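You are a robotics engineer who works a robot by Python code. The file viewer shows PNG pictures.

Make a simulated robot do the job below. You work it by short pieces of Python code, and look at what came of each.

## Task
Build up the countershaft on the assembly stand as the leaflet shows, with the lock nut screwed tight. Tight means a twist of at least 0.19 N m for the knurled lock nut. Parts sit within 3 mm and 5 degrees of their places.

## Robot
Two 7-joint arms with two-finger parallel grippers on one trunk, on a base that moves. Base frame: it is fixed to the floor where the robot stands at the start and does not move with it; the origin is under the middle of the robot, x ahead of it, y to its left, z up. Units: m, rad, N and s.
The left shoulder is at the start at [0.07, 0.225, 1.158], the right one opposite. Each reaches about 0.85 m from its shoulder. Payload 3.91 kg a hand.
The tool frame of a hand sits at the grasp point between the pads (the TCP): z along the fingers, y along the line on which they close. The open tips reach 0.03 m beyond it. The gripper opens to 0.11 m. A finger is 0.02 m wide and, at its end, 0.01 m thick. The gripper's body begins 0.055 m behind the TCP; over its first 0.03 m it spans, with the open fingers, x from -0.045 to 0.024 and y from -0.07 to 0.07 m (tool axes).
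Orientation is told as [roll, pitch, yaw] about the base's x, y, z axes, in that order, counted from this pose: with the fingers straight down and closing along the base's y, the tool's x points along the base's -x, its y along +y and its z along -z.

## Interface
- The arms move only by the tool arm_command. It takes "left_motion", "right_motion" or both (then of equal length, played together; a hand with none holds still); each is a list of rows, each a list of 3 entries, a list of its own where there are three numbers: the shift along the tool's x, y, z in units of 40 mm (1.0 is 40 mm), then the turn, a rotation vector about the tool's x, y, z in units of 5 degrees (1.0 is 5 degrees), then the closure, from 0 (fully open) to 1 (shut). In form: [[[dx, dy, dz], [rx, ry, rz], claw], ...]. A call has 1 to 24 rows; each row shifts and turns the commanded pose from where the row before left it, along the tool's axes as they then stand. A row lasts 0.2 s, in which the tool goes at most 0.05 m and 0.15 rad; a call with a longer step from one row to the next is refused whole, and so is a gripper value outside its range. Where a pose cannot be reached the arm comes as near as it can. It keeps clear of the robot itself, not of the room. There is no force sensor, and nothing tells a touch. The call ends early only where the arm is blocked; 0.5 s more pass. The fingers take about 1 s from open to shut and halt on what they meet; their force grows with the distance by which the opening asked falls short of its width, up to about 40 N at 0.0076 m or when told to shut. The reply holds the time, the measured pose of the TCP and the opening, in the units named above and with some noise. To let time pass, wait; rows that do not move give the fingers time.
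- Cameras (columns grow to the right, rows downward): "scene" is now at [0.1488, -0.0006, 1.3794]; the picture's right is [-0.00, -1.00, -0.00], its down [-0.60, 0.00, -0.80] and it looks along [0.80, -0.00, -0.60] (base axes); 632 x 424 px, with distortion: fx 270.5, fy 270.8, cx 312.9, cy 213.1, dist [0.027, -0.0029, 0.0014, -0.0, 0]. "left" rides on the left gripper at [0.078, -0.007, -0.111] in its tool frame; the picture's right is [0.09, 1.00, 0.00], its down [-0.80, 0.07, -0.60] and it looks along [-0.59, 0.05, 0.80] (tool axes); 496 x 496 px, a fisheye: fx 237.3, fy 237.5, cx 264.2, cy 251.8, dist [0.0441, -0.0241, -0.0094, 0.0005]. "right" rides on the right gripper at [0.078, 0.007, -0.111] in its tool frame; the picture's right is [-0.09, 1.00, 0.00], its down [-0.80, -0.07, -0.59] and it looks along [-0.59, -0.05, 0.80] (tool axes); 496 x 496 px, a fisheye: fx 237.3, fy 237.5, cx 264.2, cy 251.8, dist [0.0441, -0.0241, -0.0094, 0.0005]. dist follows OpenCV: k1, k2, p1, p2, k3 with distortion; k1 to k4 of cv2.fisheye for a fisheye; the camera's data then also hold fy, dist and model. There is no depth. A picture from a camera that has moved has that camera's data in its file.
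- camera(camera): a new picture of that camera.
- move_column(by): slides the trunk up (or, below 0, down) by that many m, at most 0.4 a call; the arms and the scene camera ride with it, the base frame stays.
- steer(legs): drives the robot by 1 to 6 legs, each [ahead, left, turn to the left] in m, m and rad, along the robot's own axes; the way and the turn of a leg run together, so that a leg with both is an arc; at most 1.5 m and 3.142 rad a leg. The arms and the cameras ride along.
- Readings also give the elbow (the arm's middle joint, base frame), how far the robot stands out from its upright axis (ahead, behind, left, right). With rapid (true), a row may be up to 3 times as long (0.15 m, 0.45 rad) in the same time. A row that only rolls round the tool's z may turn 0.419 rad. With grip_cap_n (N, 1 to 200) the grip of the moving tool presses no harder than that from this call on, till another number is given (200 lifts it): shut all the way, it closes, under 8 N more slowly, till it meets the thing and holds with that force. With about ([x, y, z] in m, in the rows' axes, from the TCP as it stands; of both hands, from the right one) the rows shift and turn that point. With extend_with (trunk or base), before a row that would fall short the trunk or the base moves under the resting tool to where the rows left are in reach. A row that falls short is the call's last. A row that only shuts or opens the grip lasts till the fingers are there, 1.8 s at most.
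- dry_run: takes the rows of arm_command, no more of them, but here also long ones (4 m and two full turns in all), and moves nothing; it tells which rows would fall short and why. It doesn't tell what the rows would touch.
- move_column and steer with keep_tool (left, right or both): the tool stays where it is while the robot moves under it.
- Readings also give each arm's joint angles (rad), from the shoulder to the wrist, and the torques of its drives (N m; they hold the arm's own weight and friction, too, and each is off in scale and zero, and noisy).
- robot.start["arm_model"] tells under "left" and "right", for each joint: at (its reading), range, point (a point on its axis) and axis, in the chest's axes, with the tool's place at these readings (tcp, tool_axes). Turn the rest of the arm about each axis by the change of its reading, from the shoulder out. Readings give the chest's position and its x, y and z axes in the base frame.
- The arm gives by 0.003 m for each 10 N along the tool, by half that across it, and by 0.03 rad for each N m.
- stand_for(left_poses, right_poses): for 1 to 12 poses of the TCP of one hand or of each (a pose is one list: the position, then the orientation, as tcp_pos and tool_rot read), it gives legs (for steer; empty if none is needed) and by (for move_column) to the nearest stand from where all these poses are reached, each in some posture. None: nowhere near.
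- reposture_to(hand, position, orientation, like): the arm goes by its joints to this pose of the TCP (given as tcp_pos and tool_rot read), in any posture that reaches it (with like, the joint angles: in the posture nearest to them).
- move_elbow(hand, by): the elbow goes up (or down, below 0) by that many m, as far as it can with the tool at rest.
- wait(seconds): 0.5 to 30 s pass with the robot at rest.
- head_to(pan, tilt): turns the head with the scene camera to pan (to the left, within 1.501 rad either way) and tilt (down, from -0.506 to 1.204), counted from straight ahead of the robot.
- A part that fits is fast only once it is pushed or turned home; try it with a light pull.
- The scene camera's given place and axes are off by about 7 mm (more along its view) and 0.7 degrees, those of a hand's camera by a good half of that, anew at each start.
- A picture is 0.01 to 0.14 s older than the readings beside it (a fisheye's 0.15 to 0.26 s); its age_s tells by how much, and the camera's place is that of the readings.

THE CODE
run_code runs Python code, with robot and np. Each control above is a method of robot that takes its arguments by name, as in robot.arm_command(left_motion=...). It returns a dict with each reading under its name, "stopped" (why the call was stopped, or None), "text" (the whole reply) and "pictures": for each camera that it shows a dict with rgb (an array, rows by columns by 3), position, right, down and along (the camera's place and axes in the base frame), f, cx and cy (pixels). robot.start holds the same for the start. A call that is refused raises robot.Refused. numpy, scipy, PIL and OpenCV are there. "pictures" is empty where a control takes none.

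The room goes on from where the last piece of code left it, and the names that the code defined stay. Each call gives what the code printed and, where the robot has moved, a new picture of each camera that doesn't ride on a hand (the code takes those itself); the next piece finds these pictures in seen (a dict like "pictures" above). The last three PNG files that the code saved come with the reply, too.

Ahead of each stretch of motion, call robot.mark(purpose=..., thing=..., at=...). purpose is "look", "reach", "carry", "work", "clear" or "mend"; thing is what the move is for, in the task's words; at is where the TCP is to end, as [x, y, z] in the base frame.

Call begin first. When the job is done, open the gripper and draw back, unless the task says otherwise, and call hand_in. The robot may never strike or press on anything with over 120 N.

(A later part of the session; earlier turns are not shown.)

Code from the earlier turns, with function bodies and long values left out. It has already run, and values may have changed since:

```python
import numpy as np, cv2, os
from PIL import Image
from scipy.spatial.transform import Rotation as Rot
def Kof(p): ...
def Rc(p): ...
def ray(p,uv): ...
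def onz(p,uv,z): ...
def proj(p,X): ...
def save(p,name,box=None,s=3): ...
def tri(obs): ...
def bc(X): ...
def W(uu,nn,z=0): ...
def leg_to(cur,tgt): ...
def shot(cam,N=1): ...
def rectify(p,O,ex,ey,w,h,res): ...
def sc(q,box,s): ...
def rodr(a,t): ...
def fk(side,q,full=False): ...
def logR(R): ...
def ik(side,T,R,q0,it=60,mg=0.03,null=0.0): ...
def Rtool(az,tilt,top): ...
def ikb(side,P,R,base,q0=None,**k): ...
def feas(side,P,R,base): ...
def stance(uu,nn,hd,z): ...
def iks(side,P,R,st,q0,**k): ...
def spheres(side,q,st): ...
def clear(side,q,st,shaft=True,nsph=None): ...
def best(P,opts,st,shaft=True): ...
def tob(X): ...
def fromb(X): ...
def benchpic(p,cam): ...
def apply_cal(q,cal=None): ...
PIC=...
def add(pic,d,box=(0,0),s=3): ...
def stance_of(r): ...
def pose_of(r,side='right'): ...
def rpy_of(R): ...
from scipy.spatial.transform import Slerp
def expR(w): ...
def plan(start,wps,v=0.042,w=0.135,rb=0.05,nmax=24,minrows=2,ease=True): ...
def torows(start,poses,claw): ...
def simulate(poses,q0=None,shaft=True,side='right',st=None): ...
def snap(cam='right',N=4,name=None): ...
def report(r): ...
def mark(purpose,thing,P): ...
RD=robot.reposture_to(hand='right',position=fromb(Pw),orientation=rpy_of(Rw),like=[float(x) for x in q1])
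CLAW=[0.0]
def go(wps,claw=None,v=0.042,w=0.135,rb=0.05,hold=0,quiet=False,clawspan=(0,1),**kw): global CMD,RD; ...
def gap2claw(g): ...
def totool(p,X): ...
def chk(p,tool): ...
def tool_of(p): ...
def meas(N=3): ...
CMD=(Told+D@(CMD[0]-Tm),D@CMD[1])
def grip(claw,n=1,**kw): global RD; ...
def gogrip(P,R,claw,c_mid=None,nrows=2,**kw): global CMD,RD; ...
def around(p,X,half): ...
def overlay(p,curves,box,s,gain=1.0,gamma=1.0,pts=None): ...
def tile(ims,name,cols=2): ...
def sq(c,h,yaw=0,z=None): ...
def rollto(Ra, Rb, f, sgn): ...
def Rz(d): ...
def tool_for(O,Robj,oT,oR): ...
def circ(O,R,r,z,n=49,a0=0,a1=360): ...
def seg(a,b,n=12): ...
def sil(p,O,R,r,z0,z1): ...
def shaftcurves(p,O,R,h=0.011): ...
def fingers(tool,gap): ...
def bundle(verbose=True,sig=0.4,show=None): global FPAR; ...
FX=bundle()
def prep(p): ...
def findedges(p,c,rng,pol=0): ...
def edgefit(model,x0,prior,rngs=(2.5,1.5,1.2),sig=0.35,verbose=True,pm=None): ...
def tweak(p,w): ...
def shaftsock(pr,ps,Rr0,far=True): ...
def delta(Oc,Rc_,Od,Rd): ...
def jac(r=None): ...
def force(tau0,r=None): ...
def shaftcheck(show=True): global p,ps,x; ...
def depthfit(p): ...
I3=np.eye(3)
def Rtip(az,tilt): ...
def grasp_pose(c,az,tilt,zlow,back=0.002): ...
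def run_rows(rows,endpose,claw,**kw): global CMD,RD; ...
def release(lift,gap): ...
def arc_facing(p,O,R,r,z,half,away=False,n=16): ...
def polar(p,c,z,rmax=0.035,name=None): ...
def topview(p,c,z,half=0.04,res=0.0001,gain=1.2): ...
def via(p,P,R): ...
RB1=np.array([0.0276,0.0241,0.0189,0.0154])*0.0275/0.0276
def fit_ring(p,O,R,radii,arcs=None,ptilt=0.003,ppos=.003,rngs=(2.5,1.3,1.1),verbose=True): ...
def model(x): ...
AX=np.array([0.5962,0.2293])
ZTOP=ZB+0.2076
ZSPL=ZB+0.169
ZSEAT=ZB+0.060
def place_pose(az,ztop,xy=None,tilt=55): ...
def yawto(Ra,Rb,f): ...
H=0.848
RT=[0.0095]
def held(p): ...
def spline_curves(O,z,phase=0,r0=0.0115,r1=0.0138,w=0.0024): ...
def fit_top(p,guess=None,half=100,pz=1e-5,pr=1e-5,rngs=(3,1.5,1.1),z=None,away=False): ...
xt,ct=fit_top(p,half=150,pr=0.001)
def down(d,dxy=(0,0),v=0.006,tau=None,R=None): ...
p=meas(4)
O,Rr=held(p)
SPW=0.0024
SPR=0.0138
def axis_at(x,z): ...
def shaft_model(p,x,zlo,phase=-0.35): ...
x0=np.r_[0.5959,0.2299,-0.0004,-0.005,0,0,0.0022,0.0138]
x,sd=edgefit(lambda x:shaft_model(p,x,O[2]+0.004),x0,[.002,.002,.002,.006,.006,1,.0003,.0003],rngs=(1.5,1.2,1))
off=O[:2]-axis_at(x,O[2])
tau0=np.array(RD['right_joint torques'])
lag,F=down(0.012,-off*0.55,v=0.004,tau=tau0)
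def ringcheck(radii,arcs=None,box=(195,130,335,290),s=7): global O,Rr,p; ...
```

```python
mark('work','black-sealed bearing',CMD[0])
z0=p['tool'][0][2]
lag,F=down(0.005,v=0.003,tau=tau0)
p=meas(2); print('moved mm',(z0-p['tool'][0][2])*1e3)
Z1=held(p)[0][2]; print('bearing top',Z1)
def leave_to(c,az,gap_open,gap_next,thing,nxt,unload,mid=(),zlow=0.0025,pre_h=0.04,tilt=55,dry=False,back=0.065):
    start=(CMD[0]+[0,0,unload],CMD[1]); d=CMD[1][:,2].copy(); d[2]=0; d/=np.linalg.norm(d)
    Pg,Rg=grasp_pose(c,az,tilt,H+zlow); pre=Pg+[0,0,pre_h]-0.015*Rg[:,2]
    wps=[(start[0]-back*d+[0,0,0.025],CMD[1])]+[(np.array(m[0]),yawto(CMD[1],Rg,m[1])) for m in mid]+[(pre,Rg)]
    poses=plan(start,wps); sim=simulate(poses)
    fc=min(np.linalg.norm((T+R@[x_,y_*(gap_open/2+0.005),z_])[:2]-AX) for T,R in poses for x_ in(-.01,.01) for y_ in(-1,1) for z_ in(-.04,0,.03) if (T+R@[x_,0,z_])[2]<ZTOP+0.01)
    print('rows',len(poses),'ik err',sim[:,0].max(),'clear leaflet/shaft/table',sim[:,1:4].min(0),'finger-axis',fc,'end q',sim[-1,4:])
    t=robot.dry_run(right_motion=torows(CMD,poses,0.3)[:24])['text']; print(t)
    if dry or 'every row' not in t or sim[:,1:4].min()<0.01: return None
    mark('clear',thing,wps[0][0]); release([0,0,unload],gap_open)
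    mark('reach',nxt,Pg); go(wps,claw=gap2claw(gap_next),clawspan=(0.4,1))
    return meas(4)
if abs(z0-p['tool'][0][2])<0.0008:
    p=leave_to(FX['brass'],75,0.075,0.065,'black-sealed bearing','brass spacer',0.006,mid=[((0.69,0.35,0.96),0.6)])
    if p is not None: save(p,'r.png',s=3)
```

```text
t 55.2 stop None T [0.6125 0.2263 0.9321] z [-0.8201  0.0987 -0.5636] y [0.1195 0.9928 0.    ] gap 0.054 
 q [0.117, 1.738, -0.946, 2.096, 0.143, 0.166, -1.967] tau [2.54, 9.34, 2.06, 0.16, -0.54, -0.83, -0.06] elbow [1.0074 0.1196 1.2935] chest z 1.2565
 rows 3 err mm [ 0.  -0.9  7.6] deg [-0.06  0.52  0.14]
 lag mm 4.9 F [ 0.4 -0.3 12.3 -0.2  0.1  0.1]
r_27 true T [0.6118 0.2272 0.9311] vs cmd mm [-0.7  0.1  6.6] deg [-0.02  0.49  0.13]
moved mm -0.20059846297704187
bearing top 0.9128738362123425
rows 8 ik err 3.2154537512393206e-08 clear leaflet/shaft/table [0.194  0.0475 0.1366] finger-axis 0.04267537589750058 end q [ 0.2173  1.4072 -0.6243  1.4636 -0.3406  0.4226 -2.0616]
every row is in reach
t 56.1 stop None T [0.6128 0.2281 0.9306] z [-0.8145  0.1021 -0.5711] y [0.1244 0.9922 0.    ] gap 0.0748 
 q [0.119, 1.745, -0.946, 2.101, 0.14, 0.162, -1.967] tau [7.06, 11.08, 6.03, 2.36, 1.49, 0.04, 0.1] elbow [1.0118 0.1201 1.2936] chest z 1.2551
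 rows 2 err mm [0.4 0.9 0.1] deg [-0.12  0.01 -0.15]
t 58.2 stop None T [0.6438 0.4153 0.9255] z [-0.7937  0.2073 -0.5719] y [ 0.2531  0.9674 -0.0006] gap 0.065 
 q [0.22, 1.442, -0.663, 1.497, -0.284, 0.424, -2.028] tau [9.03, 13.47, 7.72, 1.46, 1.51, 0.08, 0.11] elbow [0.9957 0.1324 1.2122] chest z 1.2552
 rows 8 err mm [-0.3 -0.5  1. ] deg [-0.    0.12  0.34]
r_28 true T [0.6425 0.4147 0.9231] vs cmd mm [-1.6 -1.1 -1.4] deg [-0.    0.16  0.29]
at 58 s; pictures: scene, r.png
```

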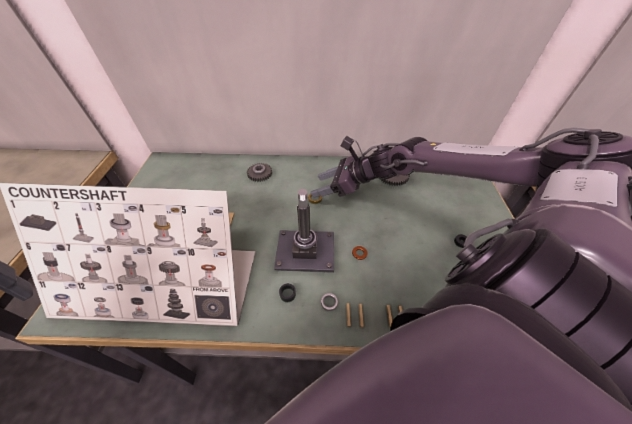

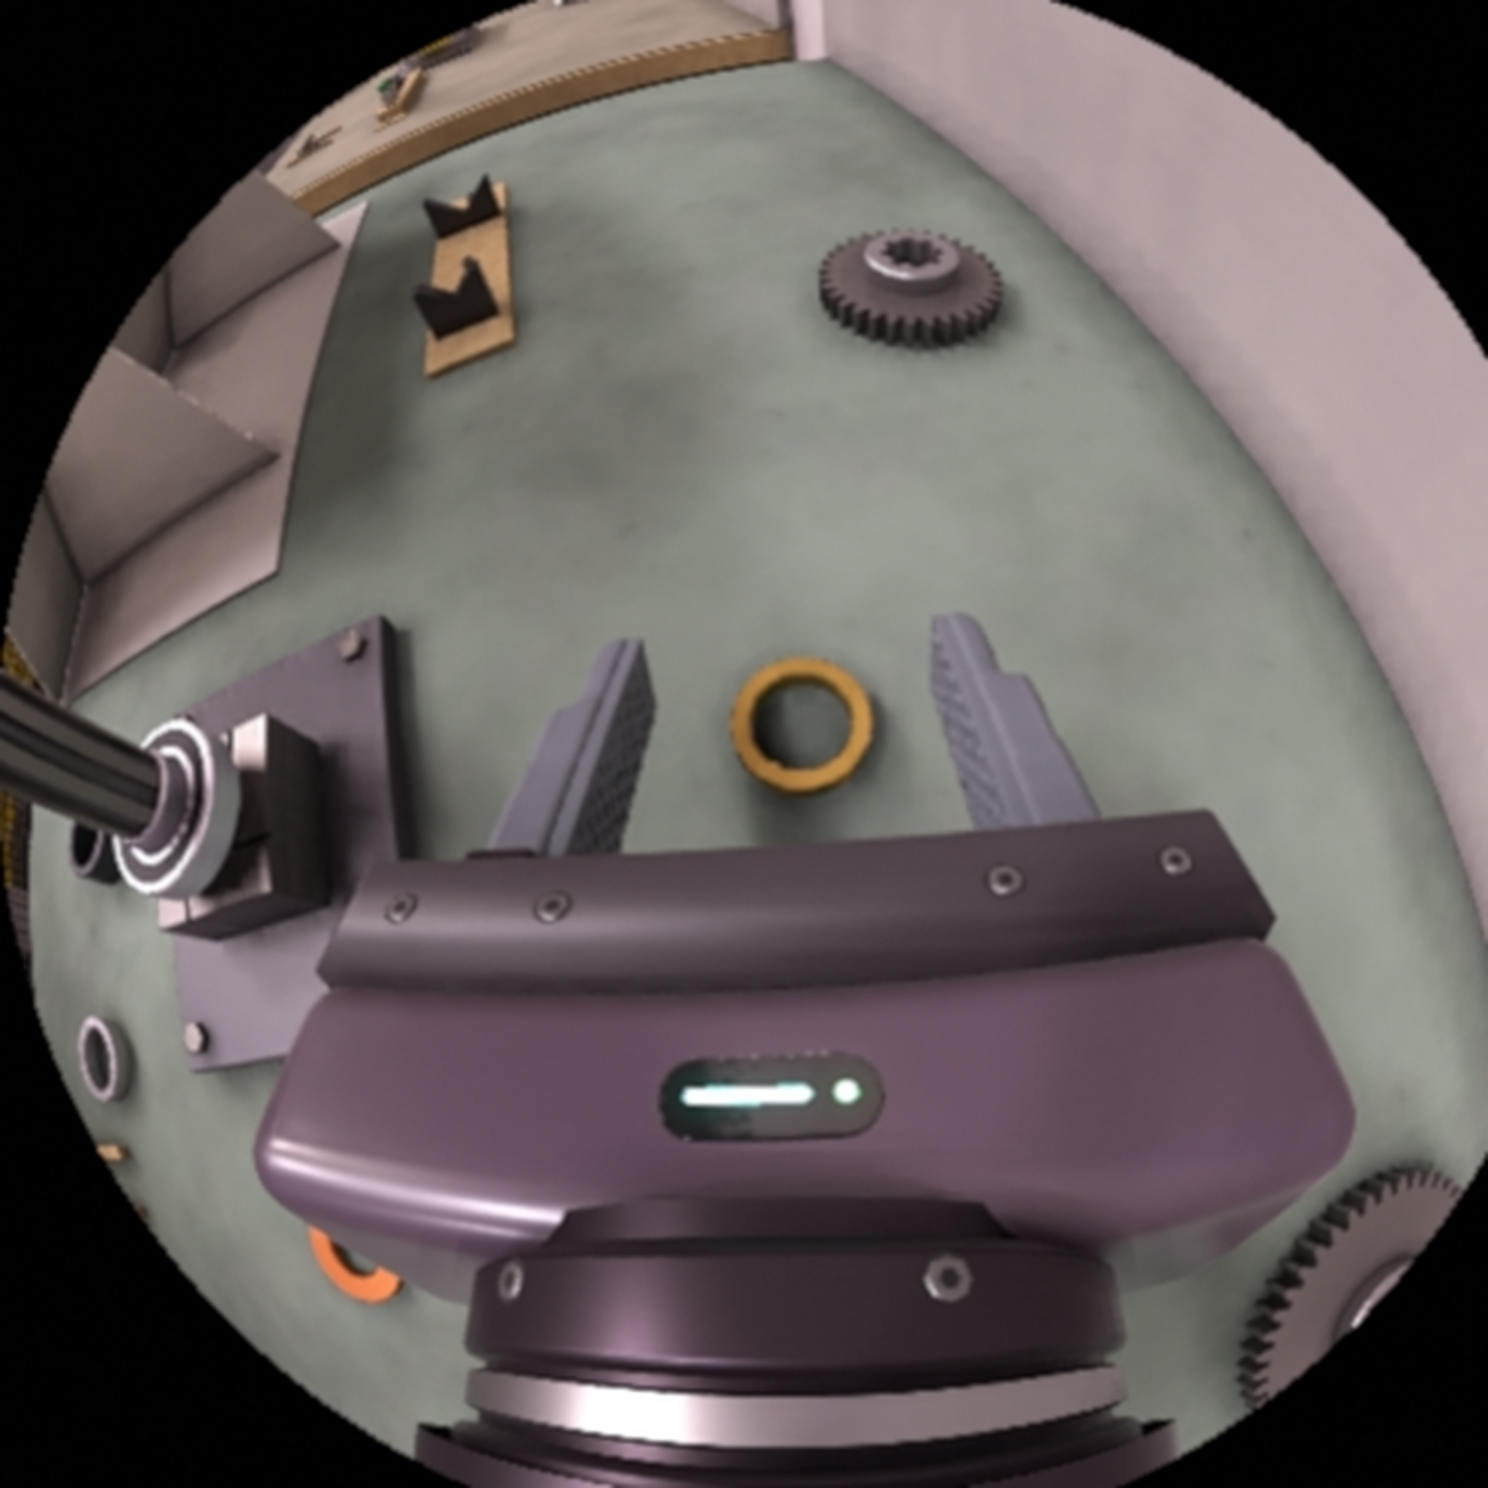

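```python
def table_ring(p,c,t,ro,ri,rngs=(3,1.5,1.1)):
    def model(x):
        O=np.r_[x[:2],H+t]; return [(p,arc_facing(p,O,I3,x[2],0,125,True,30)),(p,arc_facing(p,O,I3,x[3],0,125,False,30))]
    x,sd=edgefit(model,np.r_[c[:2],ro,ri],[.003]*4,rngs=rngs); print('centre',x[:2],'ro,ri',x[2:]); return np.r_[x[:2],H],x[2],x[3]
def ringcurves(c,t,ro,ri,R=I3): return [circ(c,R,ro,t),circ(c,R,ri,t),circ(c,R,ro,0)]
c=onz(p,[sc((802,724),(0,0),3)],H+0.009)
c,ro,ri=table_ring(p,c,0.009,0.0215,0.016)
ims=[overlay(p,ringcurves(c,0.009,ro,ri),around(p,c,30),15,1.1,0.9)]
for pn,hf in(('r_5',30),('s_14',15),('r_13',15)):
    ims.append(overlay(PIC[pn],ringcurves(c,0.009,ro,ri),around(PIC[pn],c,hf),450//hf,1.2,0.8))
tile(ims,'a.png',2)
```

```text
res 0.01/0.21(30) -0.01/0.16(30)
centre [0.6143 0.4229] ro,ri [0.0209 0.0155]
at 58 s; pictures: a.png
```

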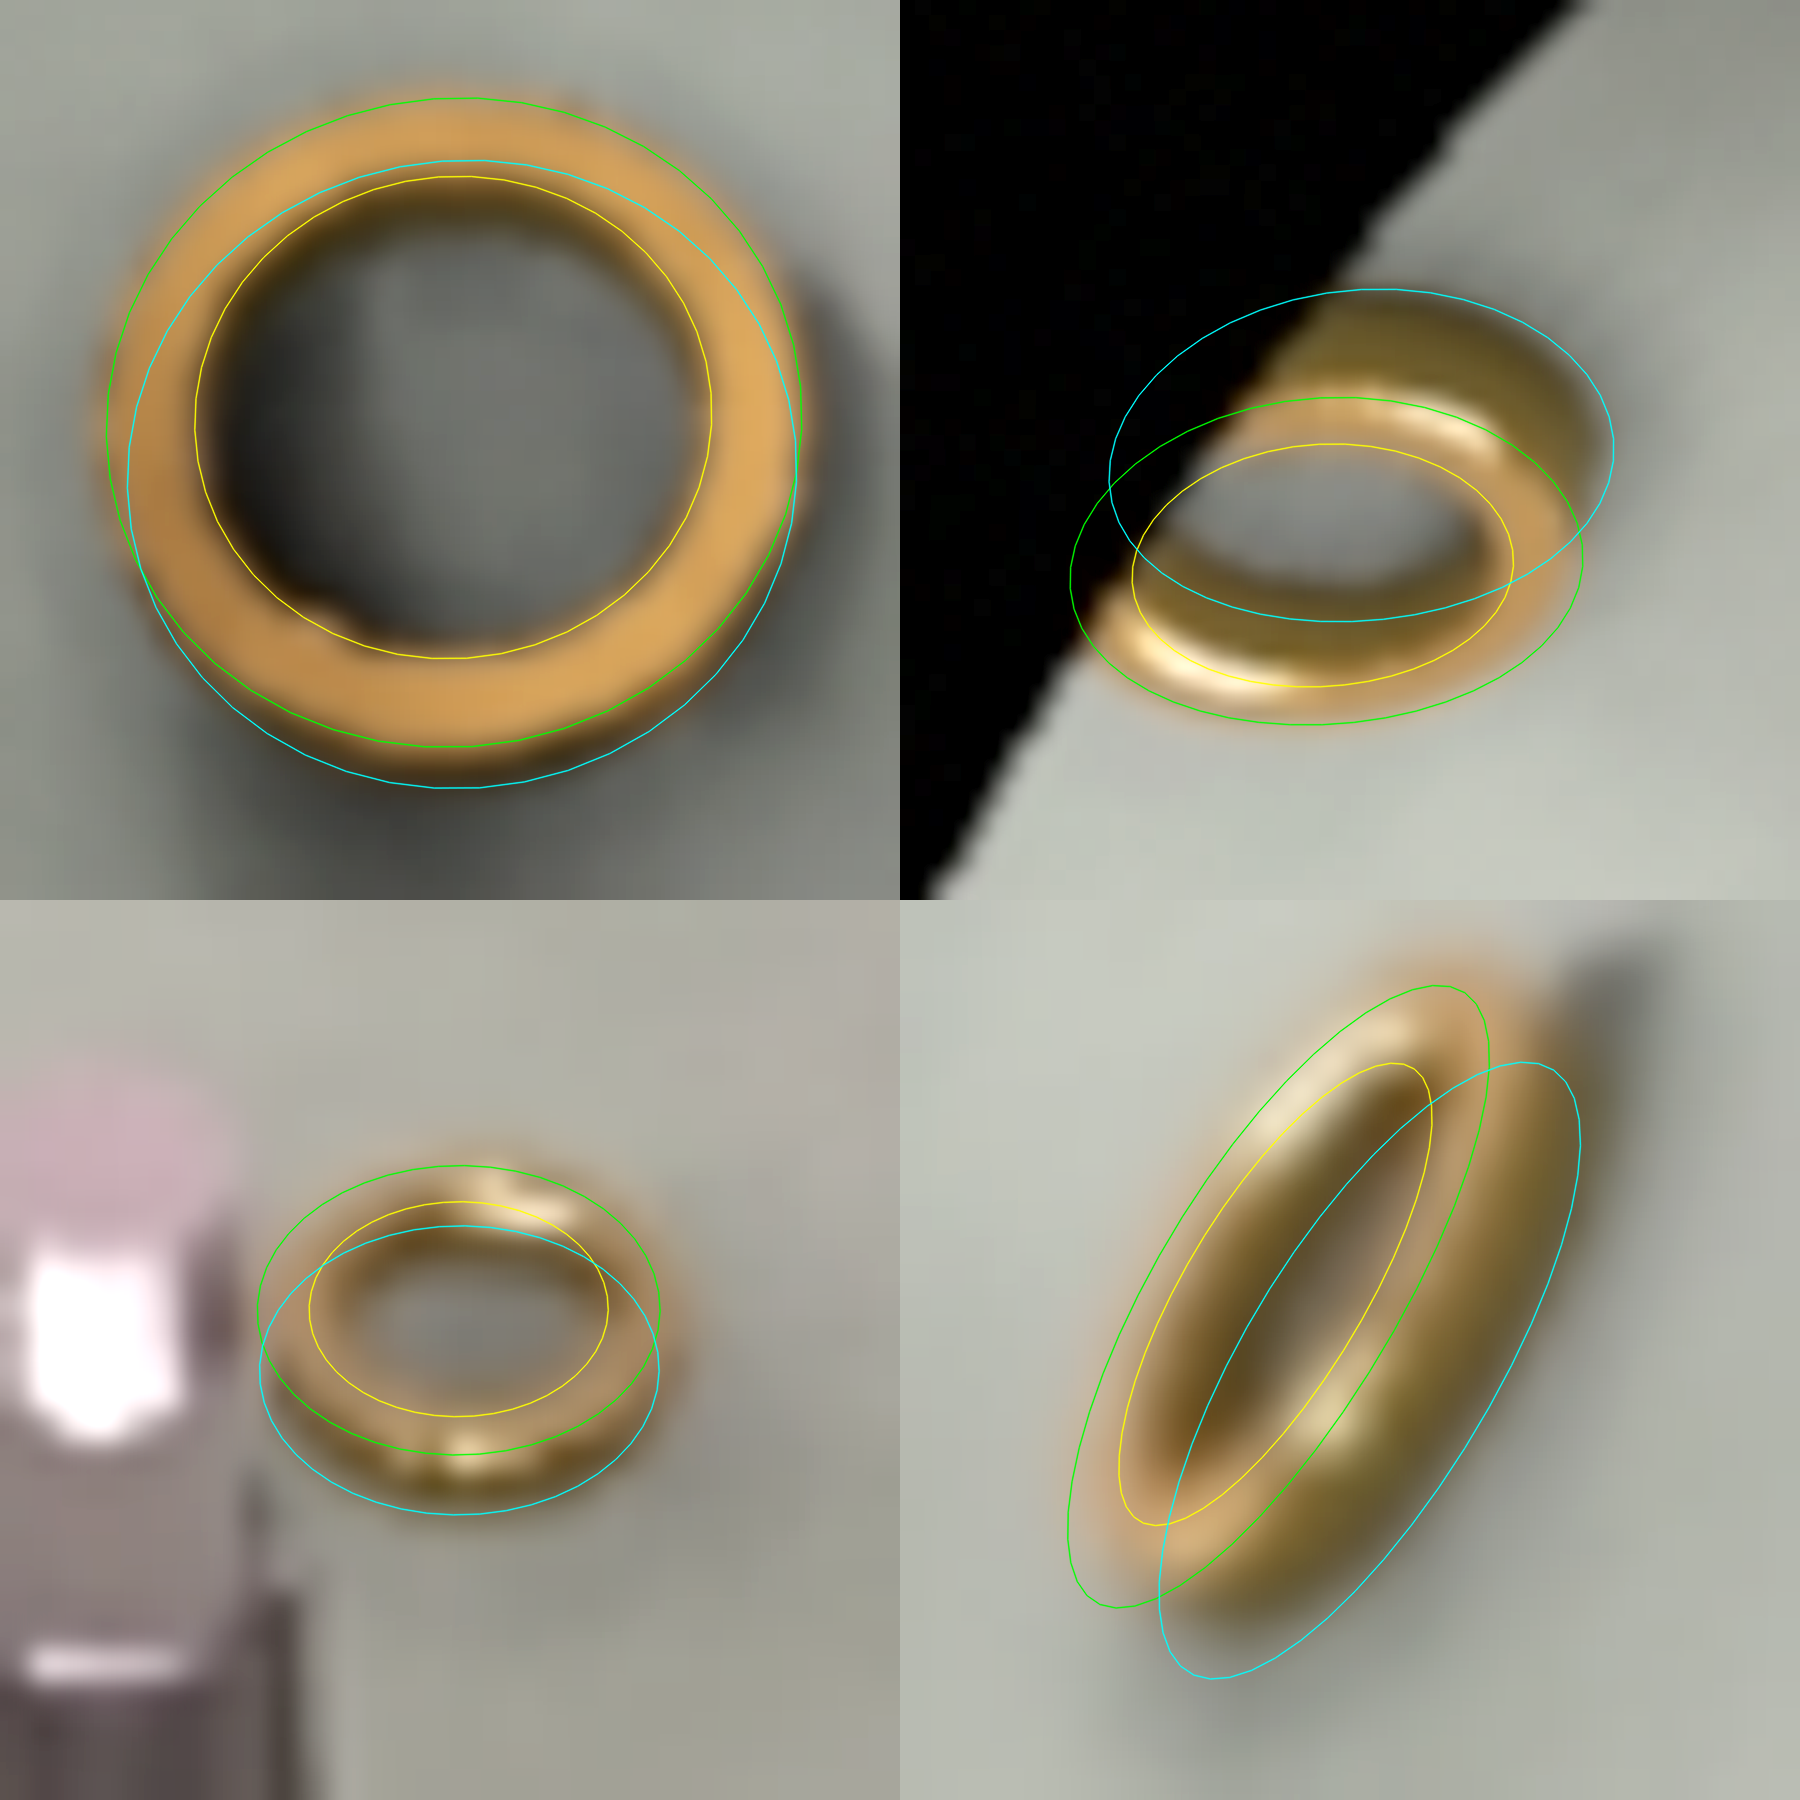

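```python
MEAN=np.array([-0.0005,0.0003,-0.0008])
def aim(p,P,k=0.35): return np.array(P)-(k*(p['tool'][0]-CMD[0])+(1-k)*MEAN)
def pick(p,c,az,gap_mid,zlow=0.002,tilt=55,back=0.002,**kw):
    Pg,Rg=grasp_pose(c,az,tilt,H+zlow,back); Pc=aim(p,Pg)
    poses=plan(CMD,[(Pc+[0,0,0.015],Rg),(Pc,Rg)],v=0.02)
    rows=torows(CMD,poses,np.linspace(CLAW[0],gap2claw(gap_mid),len(poses)))+[[[0,0,0],[0,0,0],1.0]]
    t0=np.array(RD['right_joint torques']); run_rows(rows,poses[-1],1.0,**kw); print('F',np.round(force(t0),1)); return meas(4)
def fit_held(p,O0,R0,ro,ri,ptilt=0.003,ppos=0.003,pz=None,rngs=(3,1.5,1.1),inner_only=False):
    def model(x):
        R=expR([x[3],x[4],0])@R0; E=[(p,arc_facing(p,x[:3],R,ri,0,100,False,24))]
        if not inner_only: E+=[(p,arc_facing(p,x[:3],R,ro,0,65,True,20)),(p,arc_facing(p,x[:3],R,ro,0,60,False,20)),(p,arc_facing(p,x[:3],R,ri,0,60,True,14))]
        return E
    x,sd=edgefit(model,np.r_[O0,0,0],[ppos,ppos,pz or ppos,ptilt,ptilt],rngs=rngs)
    return x[:3],expR([x[3],x[4],0])@R0,[e[1] for e in model(x)]
p=pick(p,c,75,0.056)
TH=0.008; RO,RI=ro,ri
O,Rr,cv=fit_held(p,c+[0,0,TH],I3,RO,RI,pz=0.001); print(O,Rr[:,2])
T,R=p['tool']; HT=R.T@(O-T); HR=R.T@Rr; print(HT)
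Image.fromarray(overlay(p,cv,(200,185,330,290),12)).save('a.png')
```

```text
t 60.8 stop None T [0.6312 0.4191 0.8762] z [-0.7935  0.2082 -0.5719] y [ 0.2558  0.9667 -0.0029] gap 0.0404 
 q [0.288, 1.283, -0.71, 1.358, -0.344, 0.414, -2.154] tau [10.08, 12.19, 7.72, 2.15, 1.56, 0.24, 0.02] elbow [0.975  0.1369 1.1686] chest z 1.2552
 rows 5 err mm [-0.2  0.3 -0.2] deg [-0.13  0.16  0.18]
F [ 3.3 -1.4  1.1  0.1  0.1 -0.2]
r_29 true T [0.6313 0.4199 0.8769] vs cmd mm [-0.1  1.1  0.4] deg [-0.15  0.18  0.21]
res 0.02/0.41(24) 0.08/0.25(20) -0.09/0.22(20) 0.02/0.34(14)
[0.6159 0.4244 0.8585] [0.0031 0.0009 1.    ]
[-0.0059  0.0005  0.0237]
at 61 s; pictures: scene, a.png
```

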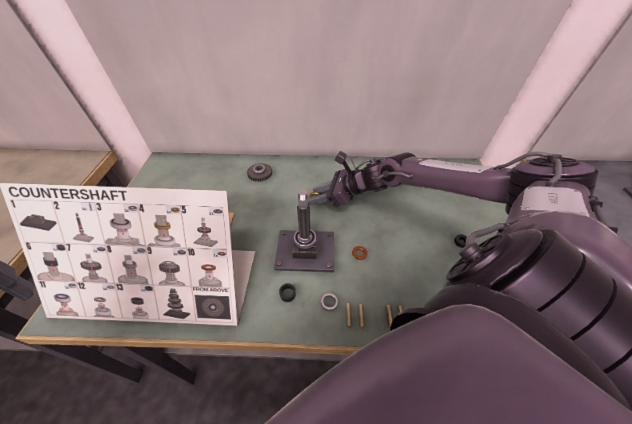

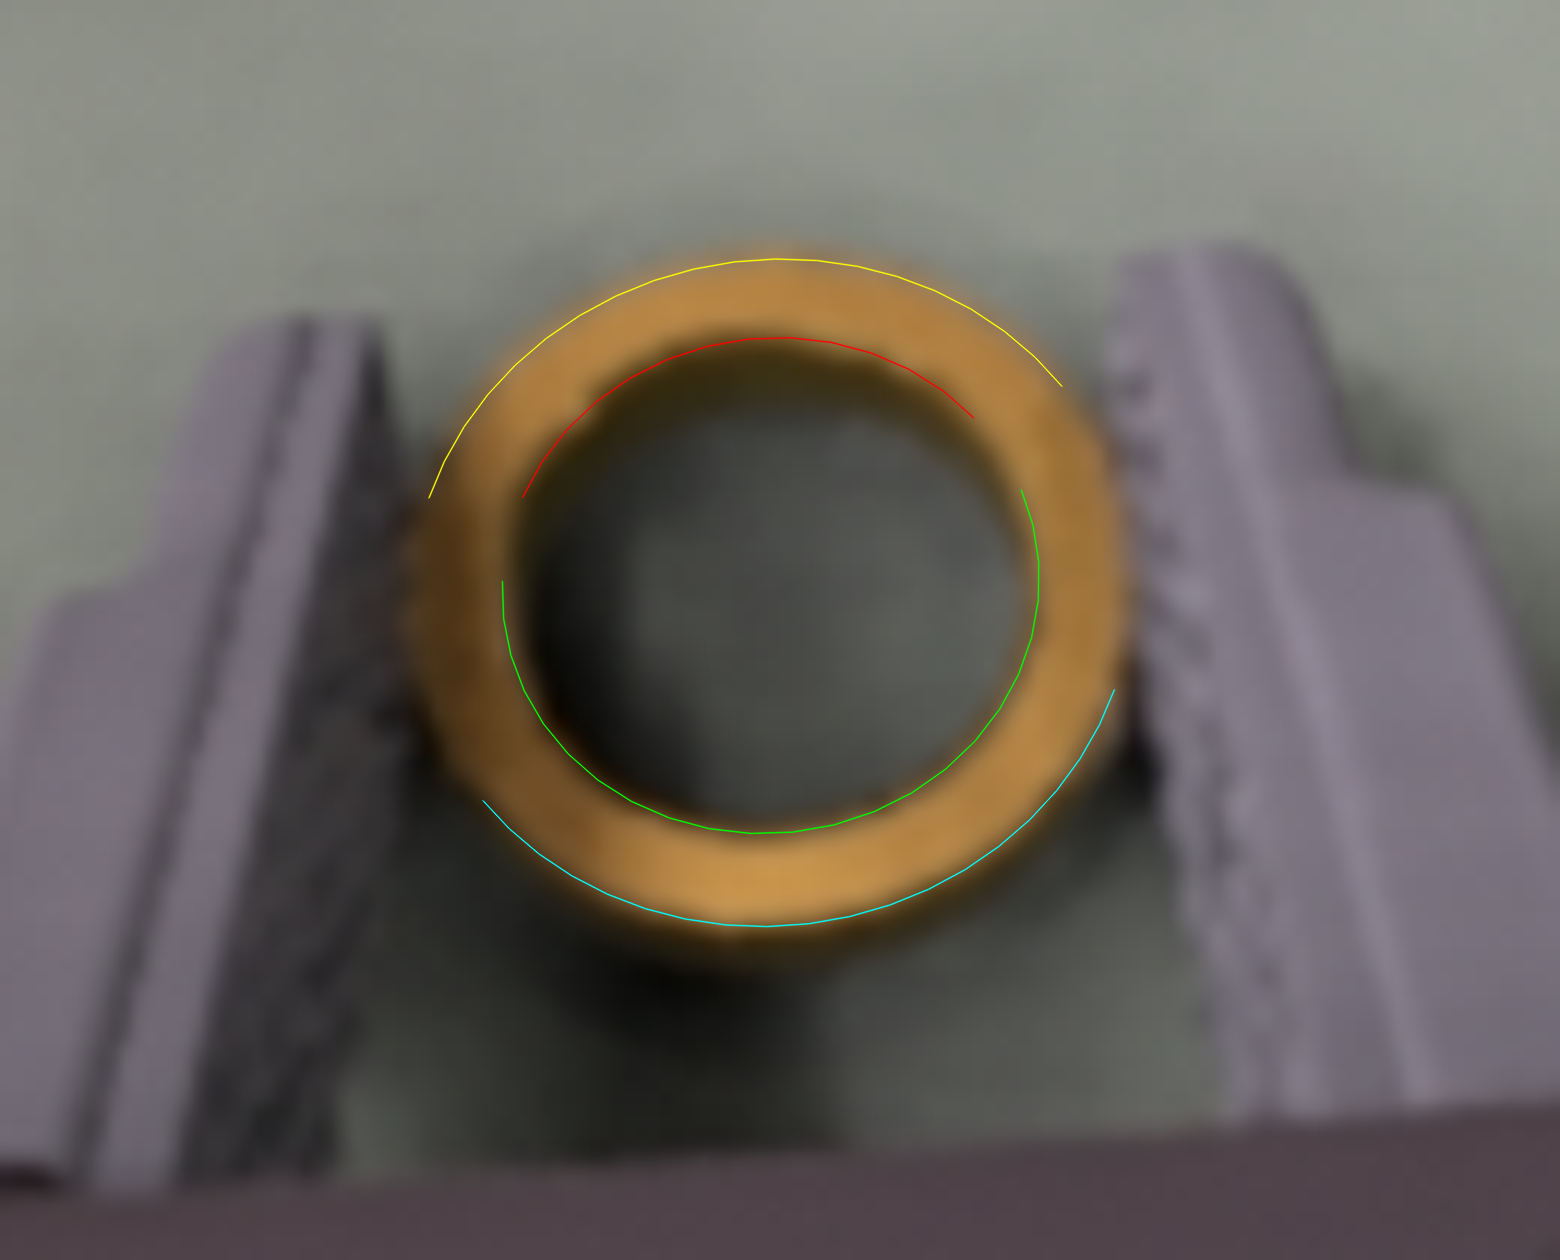

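```python
def plan(start,wps,v=0.042,w=0.135,rb=0.05,nmax=24,minrows=2,ease=True):
    Ps=np.array([start[0]]+[np.array(x[0],float) for x in wps]); Rs=[start[1]]+[x[1] for x in wps]
    vs=[x[2] if len(x)>2 else v for x in wps]; rbs=[x[3] if len(x)>3 else rb for x in wps]
    D=[np.linalg.norm(Ps[i+1]-Ps[i]) for i in range(len(wps))]
    L=[max(D[i]/vs[i],np.linalg.norm(logR(Rs[i].T@Rs[i+1]))/w,1e-3) for i in range(len(wps))]
    s=np.r_[0,np.cumsum(L)]; sl=Slerp(s,Rot.from_matrix(np.array(Rs)))
    def lin(t): return np.array([np.interp(t,s,Ps[:,k]) for k in range(3)])
    def pos(t):
        for i in range(1,len(s)-1):
            h=min(rbs[i-1]/max(D[i]/L[i],1e-4),L[i-1]/2,L[i]/2)
            if abs(t-s[i])<h:
                a=(t-s[i]+h)/(2*h); return (1-a)**2*lin(s[i]-h)+2*a*(1-a)*Ps[i]+a*a*lin(s[i]+h)
        return lin(t)
    N=max(minrows,int(np.ceil(s[-1]+(1.0 if ease else 0))))
    st=np.ones(N)
    if ease and N>2: st[0]=st[-1]=0.5
    ts=np.minimum(np.cumsum(st)/st.sum()*s[-1],s[-1])
    return [(pos(t),sl([t]).as_matrix()[0]) for t in ts]
AX=np.array([0.5957,0.2298])
def carry(thing,az,TH,zfinal,mid,zstop=None,rad=0.03,dry=False,tilt=55):
    Pa,Rp=place_pose(az,ZTOP+TH+0.028,tilt=tilt); Pa=Pa-MEAN
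    Pe=place_pose(az,(ZSPL+0.004 if zstop is None else zstop)+TH,tilt=tilt)[0]-MEAN
    wps=[(CMD[0]+[0,0,0.045],CMD[1])]+[(np.array(m[0]),yawto(CMD[1],Rp,m[1])) for m in mid]+[(Pa,Rp,0.036,0.012),(Pe,Rp,0.016)]
    poses=plan(CMD,wps); sim=simulate(poses)
    pc=np.array([T+R@HT for T,R in poses]); dist=np.linalg.norm(pc[:,:2]-AX,axis=1); low=pc[:,2]-TH<ZTOP+0.012
    print('rows',len(poses),'ik err',sim[:,0].max(),'clear',sim[:,1:4].min(0),'end q',sim[-1,4:]); print('dist/height',np.round(np.c_[dist,pc[:,2]-TH-ZTOP].T,3))
    ok=not(low&(dist>0.001+np.linalg.norm(MEAN[:2]))&(dist<rad+0.035)).any()
    t=robot.dry_run(right_motion=torows(CMD,poses,1)[:24])['text']; print(t,ok)
    if dry or not ok or 'every row' not in t or sim[:,1:4].min()<0.005: return None
    mark('carry',thing,place_pose(az,zfinal,tilt=tilt)[0]); go(wps); return meas(4)
def offset_top(p,box=(205,175,325,285),s=8,inner=None):
    global O,Rr,xt
    O,Rr=held(p); xt,ct=fit_top(p,half=110,pr=0.001); off=O[:2]-xt[:2]; print('top',xt,'part top z',O[2],'axis',Rr[:,2],'part-shaft mm',off*1e3)
    tile([overlay(p,[circ(O,Rr,RO,0),circ(O,Rr,RI,0),ct]+(inner or []),box,s,1.2,0.85),overlay(p,[],box,s,1.2,0.85)],'a.png'); return off
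RT[0]=0.01
p=carry('brass spacer',83,TH,Z1+TH,[((0.65,0.33,1.10),0.7)])
if p is not None: off=offset_top(p)
```

```text
rows 14 ik err 1.5193455918895585e-08 clear [0.1767 0.0473 0.1093] end q [ 0.3906  2.0808 -0.9039  2.3078  0.0271  0.2561 -1.6699]
dist/height [[ 0.195  0.187  0.169  0.151  0.134  0.114  0.087  0.054  0.02   0.001  0.001  0.001  0.001  0.001]
 [-0.197 -0.158 -0.121 -0.083 -0.046 -0.015  0.007  0.017  0.024  0.021  0.006 -0.01  -0.026 -0.034]]
every row is in reach True
t 64.0 stop None T [0.6128 0.2289 1.0608] z [-0.8129  0.0969 -0.5743] y [ 0.1204  0.9927 -0.0029] gap 0.0404 
 q [0.414, 2.075, -0.932, 2.309, 0.024, 0.258, -1.686] tau [5.5, 9.05, 6.46, 0.03, 1.69, -0.13, 0.13] elbow [1.0224 0.063  1.3828] chest z 1.259
 rows 14 err mm [0.8 1.9 0.1] deg [-0.07 -0.02  0.09]
r_30 true T [0.6114 0.2298 1.059 ] vs cmd mm [-0.7  2.7 -1.7] deg [-0.14 -0.02  0.2 ]
res 0.00/0.17(24)
top [0.5959 0.2318 1.0681 0.0098] part top z 1.0405896861887693 axis [-0.0004  0.0024  1.    ] part-shaft mm [-0.3891  0.3586]
at 64 s; pictures: scene, a.png
```

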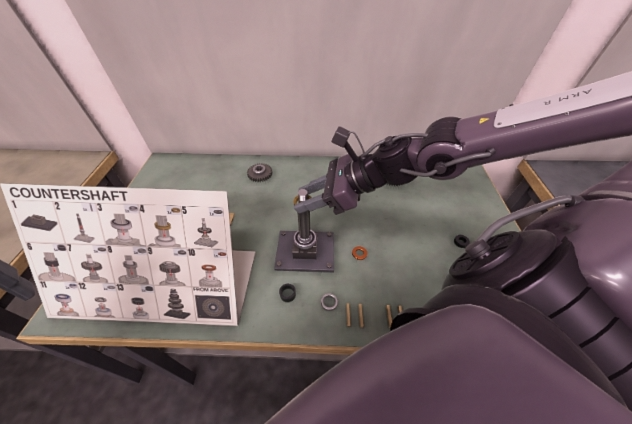

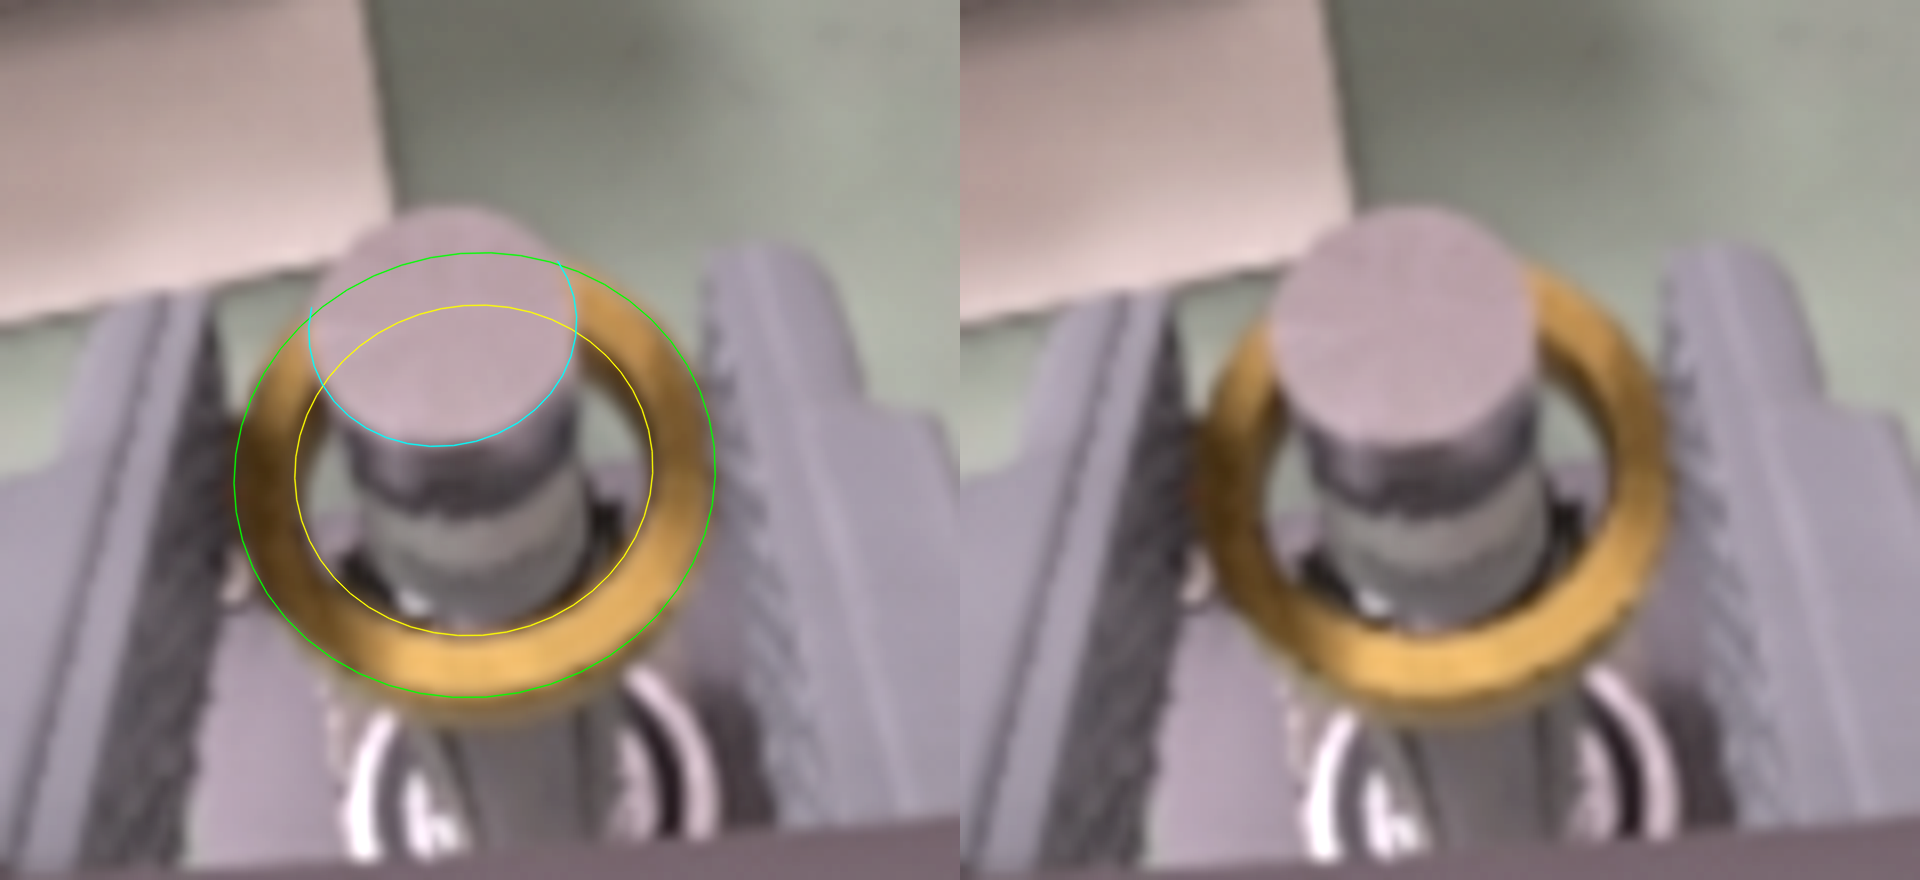

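```python
def cmd_part(): return CMD[0]+CMD[1]@HT
lag,F=down(0.010,v=0.005)
if lag<0.003 and F[2]<6: down(cmd_part()[2]-(ZSEAT+TH+0.004),v=0.027)
def offset_axis(p,box=(195,100,335,290),s=6):
    global O,Rr,x
    O,Rr=held(p); x0=np.r_[AX,0,0,0,0,0.0024,0.0137]
    x,sd=edgefit(lambda x:shaft_model(p,x,O[2]+0.004),x0,[.002,.002,.002,.005,.005,1,.00005,.00005],rngs=(3,2,1.2,1))
    off=O[:2]-axis_at(x,O[2]); print(x,'part z',O[2],'part - axis',off*1e3)
    Image.fromarray(overlay(p,[e[1] for e in shaft_model(p,x,O[2])]+[circ(O,Rr,RO,0),circ(O,Rr,RI,0)],box,s,1.4,0.8)).save('a.png'); return off
p=meas(4); off=offset_axis(p)
```

```text
t 65.1 stop None T [0.6114 0.2269 1.0505] z [-0.8127  0.0979 -0.5743] y [ 0.1212  0.9926 -0.0023] gap 0.0404 
 q [0.4, 2.056, -0.946, 2.302, 0.033, 0.248, -1.709] tau [5.43, 9.11, 5.96, 0.46, 1.81, -0.15, 0.06] elbow [1.0215 0.0713 1.3767] chest z 1.259
 rows 4 err mm [-0.7 -0.2 -0.2] deg [-0.04 -0.02  0.04]
 lag mm -0.3 F [-1.2  1.6  0.2 -0.2 -0.3  0.2]
t 66.5 stop None T [0.6123 0.2273 0.951 ] z [-0.8127  0.0979 -0.5743] y [ 0.1212  0.9926 -0.0023] gap 0.0404 
 q [0.255, 1.785, -1.033, 2.143, 0.099, 0.166, -1.939] tau [6.44, 10.64, 6.1, 2.36, 1.61, 0.04, 0.1] elbow [1.0135 0.1094 1.3088] chest z 1.259
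 rows 5 err mm [0.3 0.2 0.1] deg [-0.04 -0.02  0.04]
 lag mm 0.3 F [-4.5  5.2 -7.8 -0.2  0.7  0.4]
r_31 true T [0.6123 0.2275 0.95  ] vs cmd mm [ 0.3  0.5 -0.9] deg [-0.08  0.02  0.2 ]
res 0.02/0.11(12) 0.05/0.14(12) 0.00/0.22(16) -0.02/0.15(15) 0.04/0.16(15) -0.00/0.11(16) 0.01/0.09(15)
[ 0.5958  0.2297 -0.0019 -0.0037 -0.001  -0.5673  0.0024  0.0137] part z 0.931634945790873 part - axis [0.6102 0.5896]
at 67 s; pictures: scene, a.png
```

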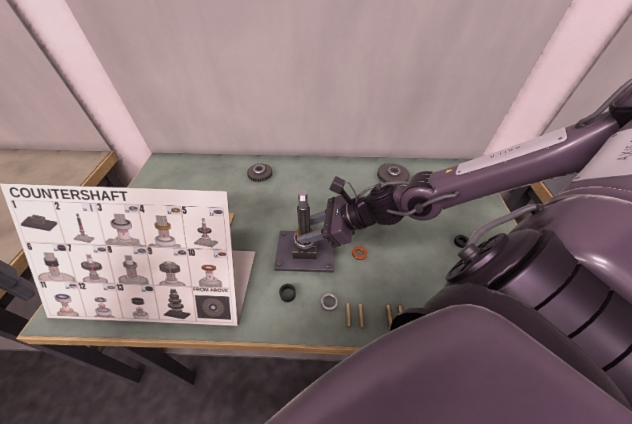

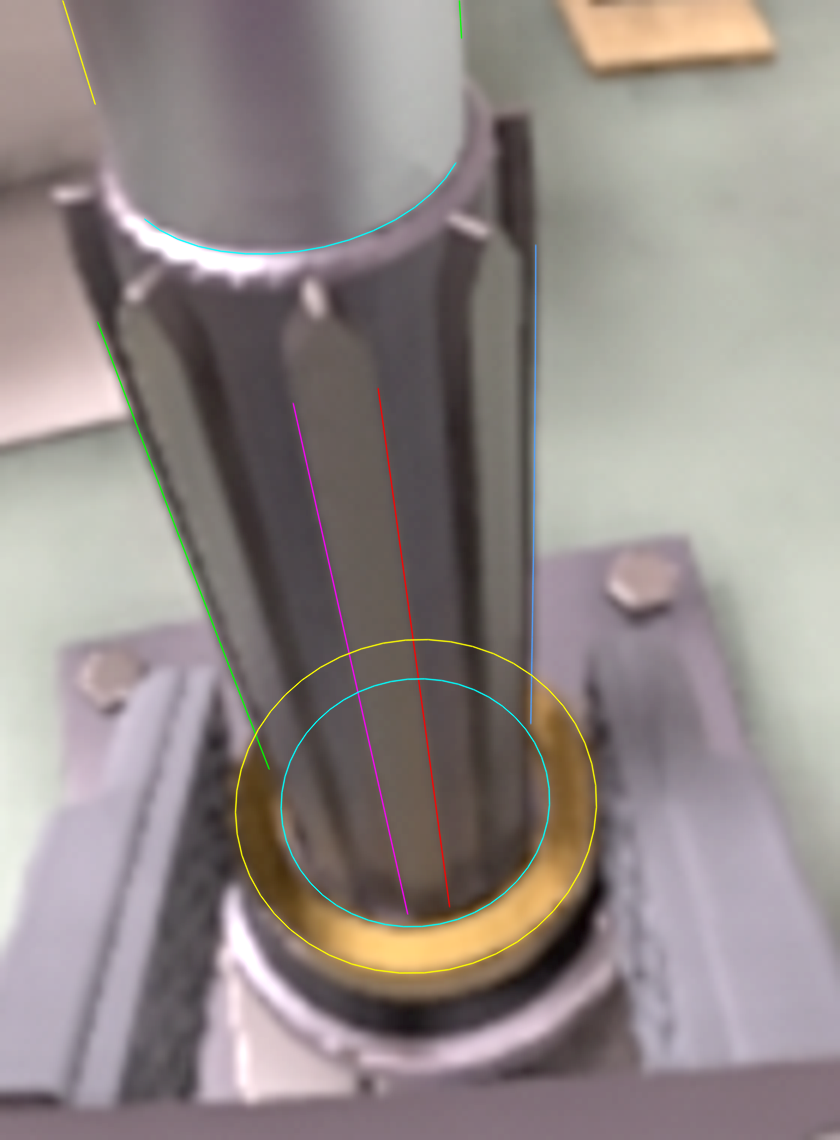

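```python
tau0=np.array(RD['right_joint torques'])
lag,F=down(0.015,-off*0.6,v=0.004,tau=tau0)
p=meas(4); O,Rr=held(p); print('top',O,'expected',Z1+TH)
ps=snap('scene',4); pl=snap('left',4)
tile([overlay(p,[circ(O,Rr,RO,0),circ(O,Rr,RI,0)],(200,170,330,290),7,1.3,0.8),overlay(pl,[],(20,125,80,185),14,1.3,0.8)],'a.png')
```

```text
t 67.9 stop None T [0.6124 0.2271 0.9415] z [-0.8176  0.096  -0.5678] y [ 0.1182  0.993  -0.0023] gap 0.0404 
 q [0.243, 1.749, -1.037, 2.115, 0.105, 0.166, -1.962] tau [4.14, 9.03, 3.65, 0.94, 0.1, -0.36, -0.06] elbow [1.0135 0.1152 1.297 ] chest z 1.2581
 rows 6 err mm [0.7 0.4 5.6] deg [0.02 0.43 0.21]
 lag mm 5.5 F [ 3.5 -2.3 10.9  0.  -0.1 -0.4]
r_32 true T [0.6123 0.2271 0.9414] vs cmd mm [0.6 0.4 5.5] deg [0.   0.4  0.27]
top [0.5963 0.2295 0.9232] expected 0.9208738362123425
at 68 s; pictures: scene, a.png
```

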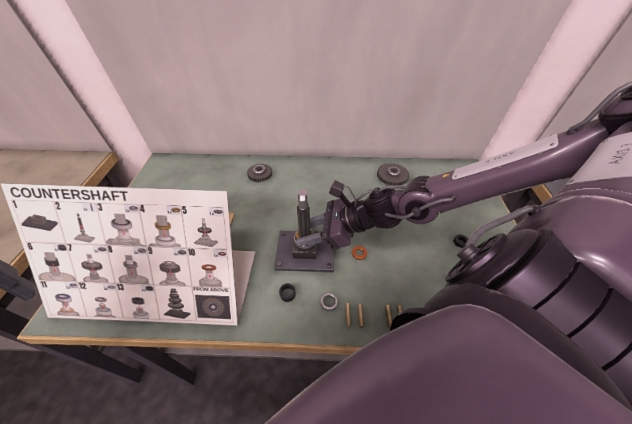

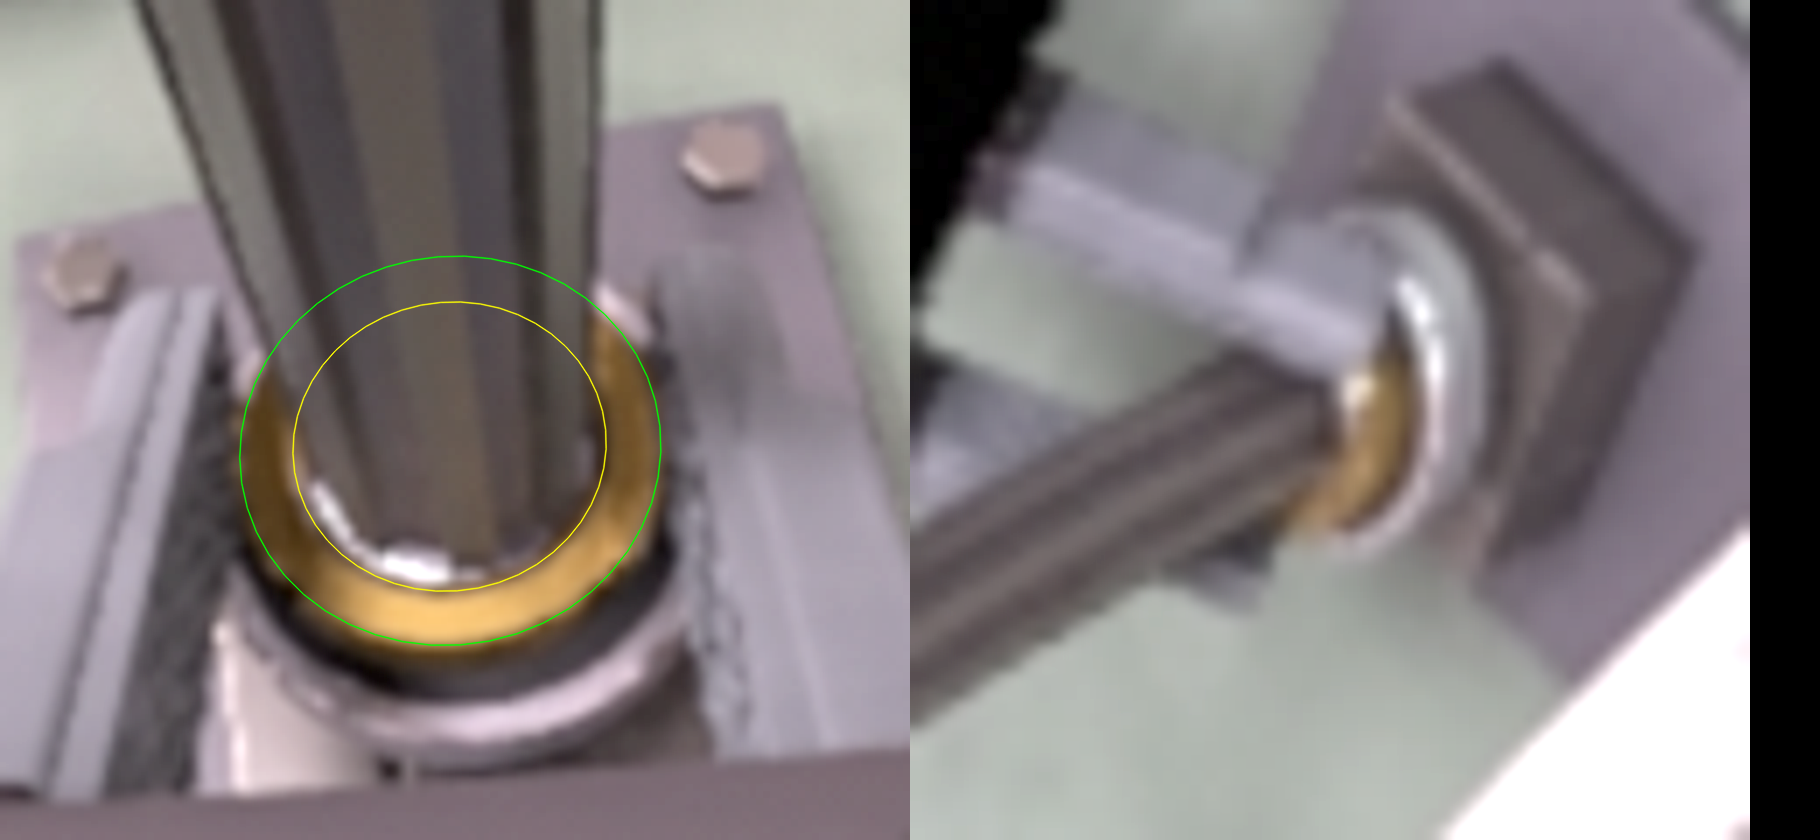

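```python
Z2=O[2]
def gearcurves(c,rg,tg,rh,th): return [circ(c,I3,rg,tg),circ(c,I3,rh,th),circ(c,I3,rg,0),circ(c,I3,rh,tg)]
cb=np.r_[FX['bighub'][:2],H]; cm=np.r_[FX['midhub'][:2],H]
ims=[overlay(PIC['r_13'],gearcurves(cb,0.048,0.014,0.02,0.024),around(PIC['r_13'],cb+[0,0,.015],45),10,1.3,0.8),
     overlay(PIC['r_28'],gearcurves(cm,0.038,0.014,0.02,0.024),around(PIC['r_28'],cm+[0,0,.015],45),10,1.3,0.8),
     topview(PIC['r_13'],cb,H+0.024,0.045),topview(PIC['r_1'],cm,H+0.024,0.045)]
tile(ims,'a.png')
```

```text
at 68 s; pictures: a.png
```

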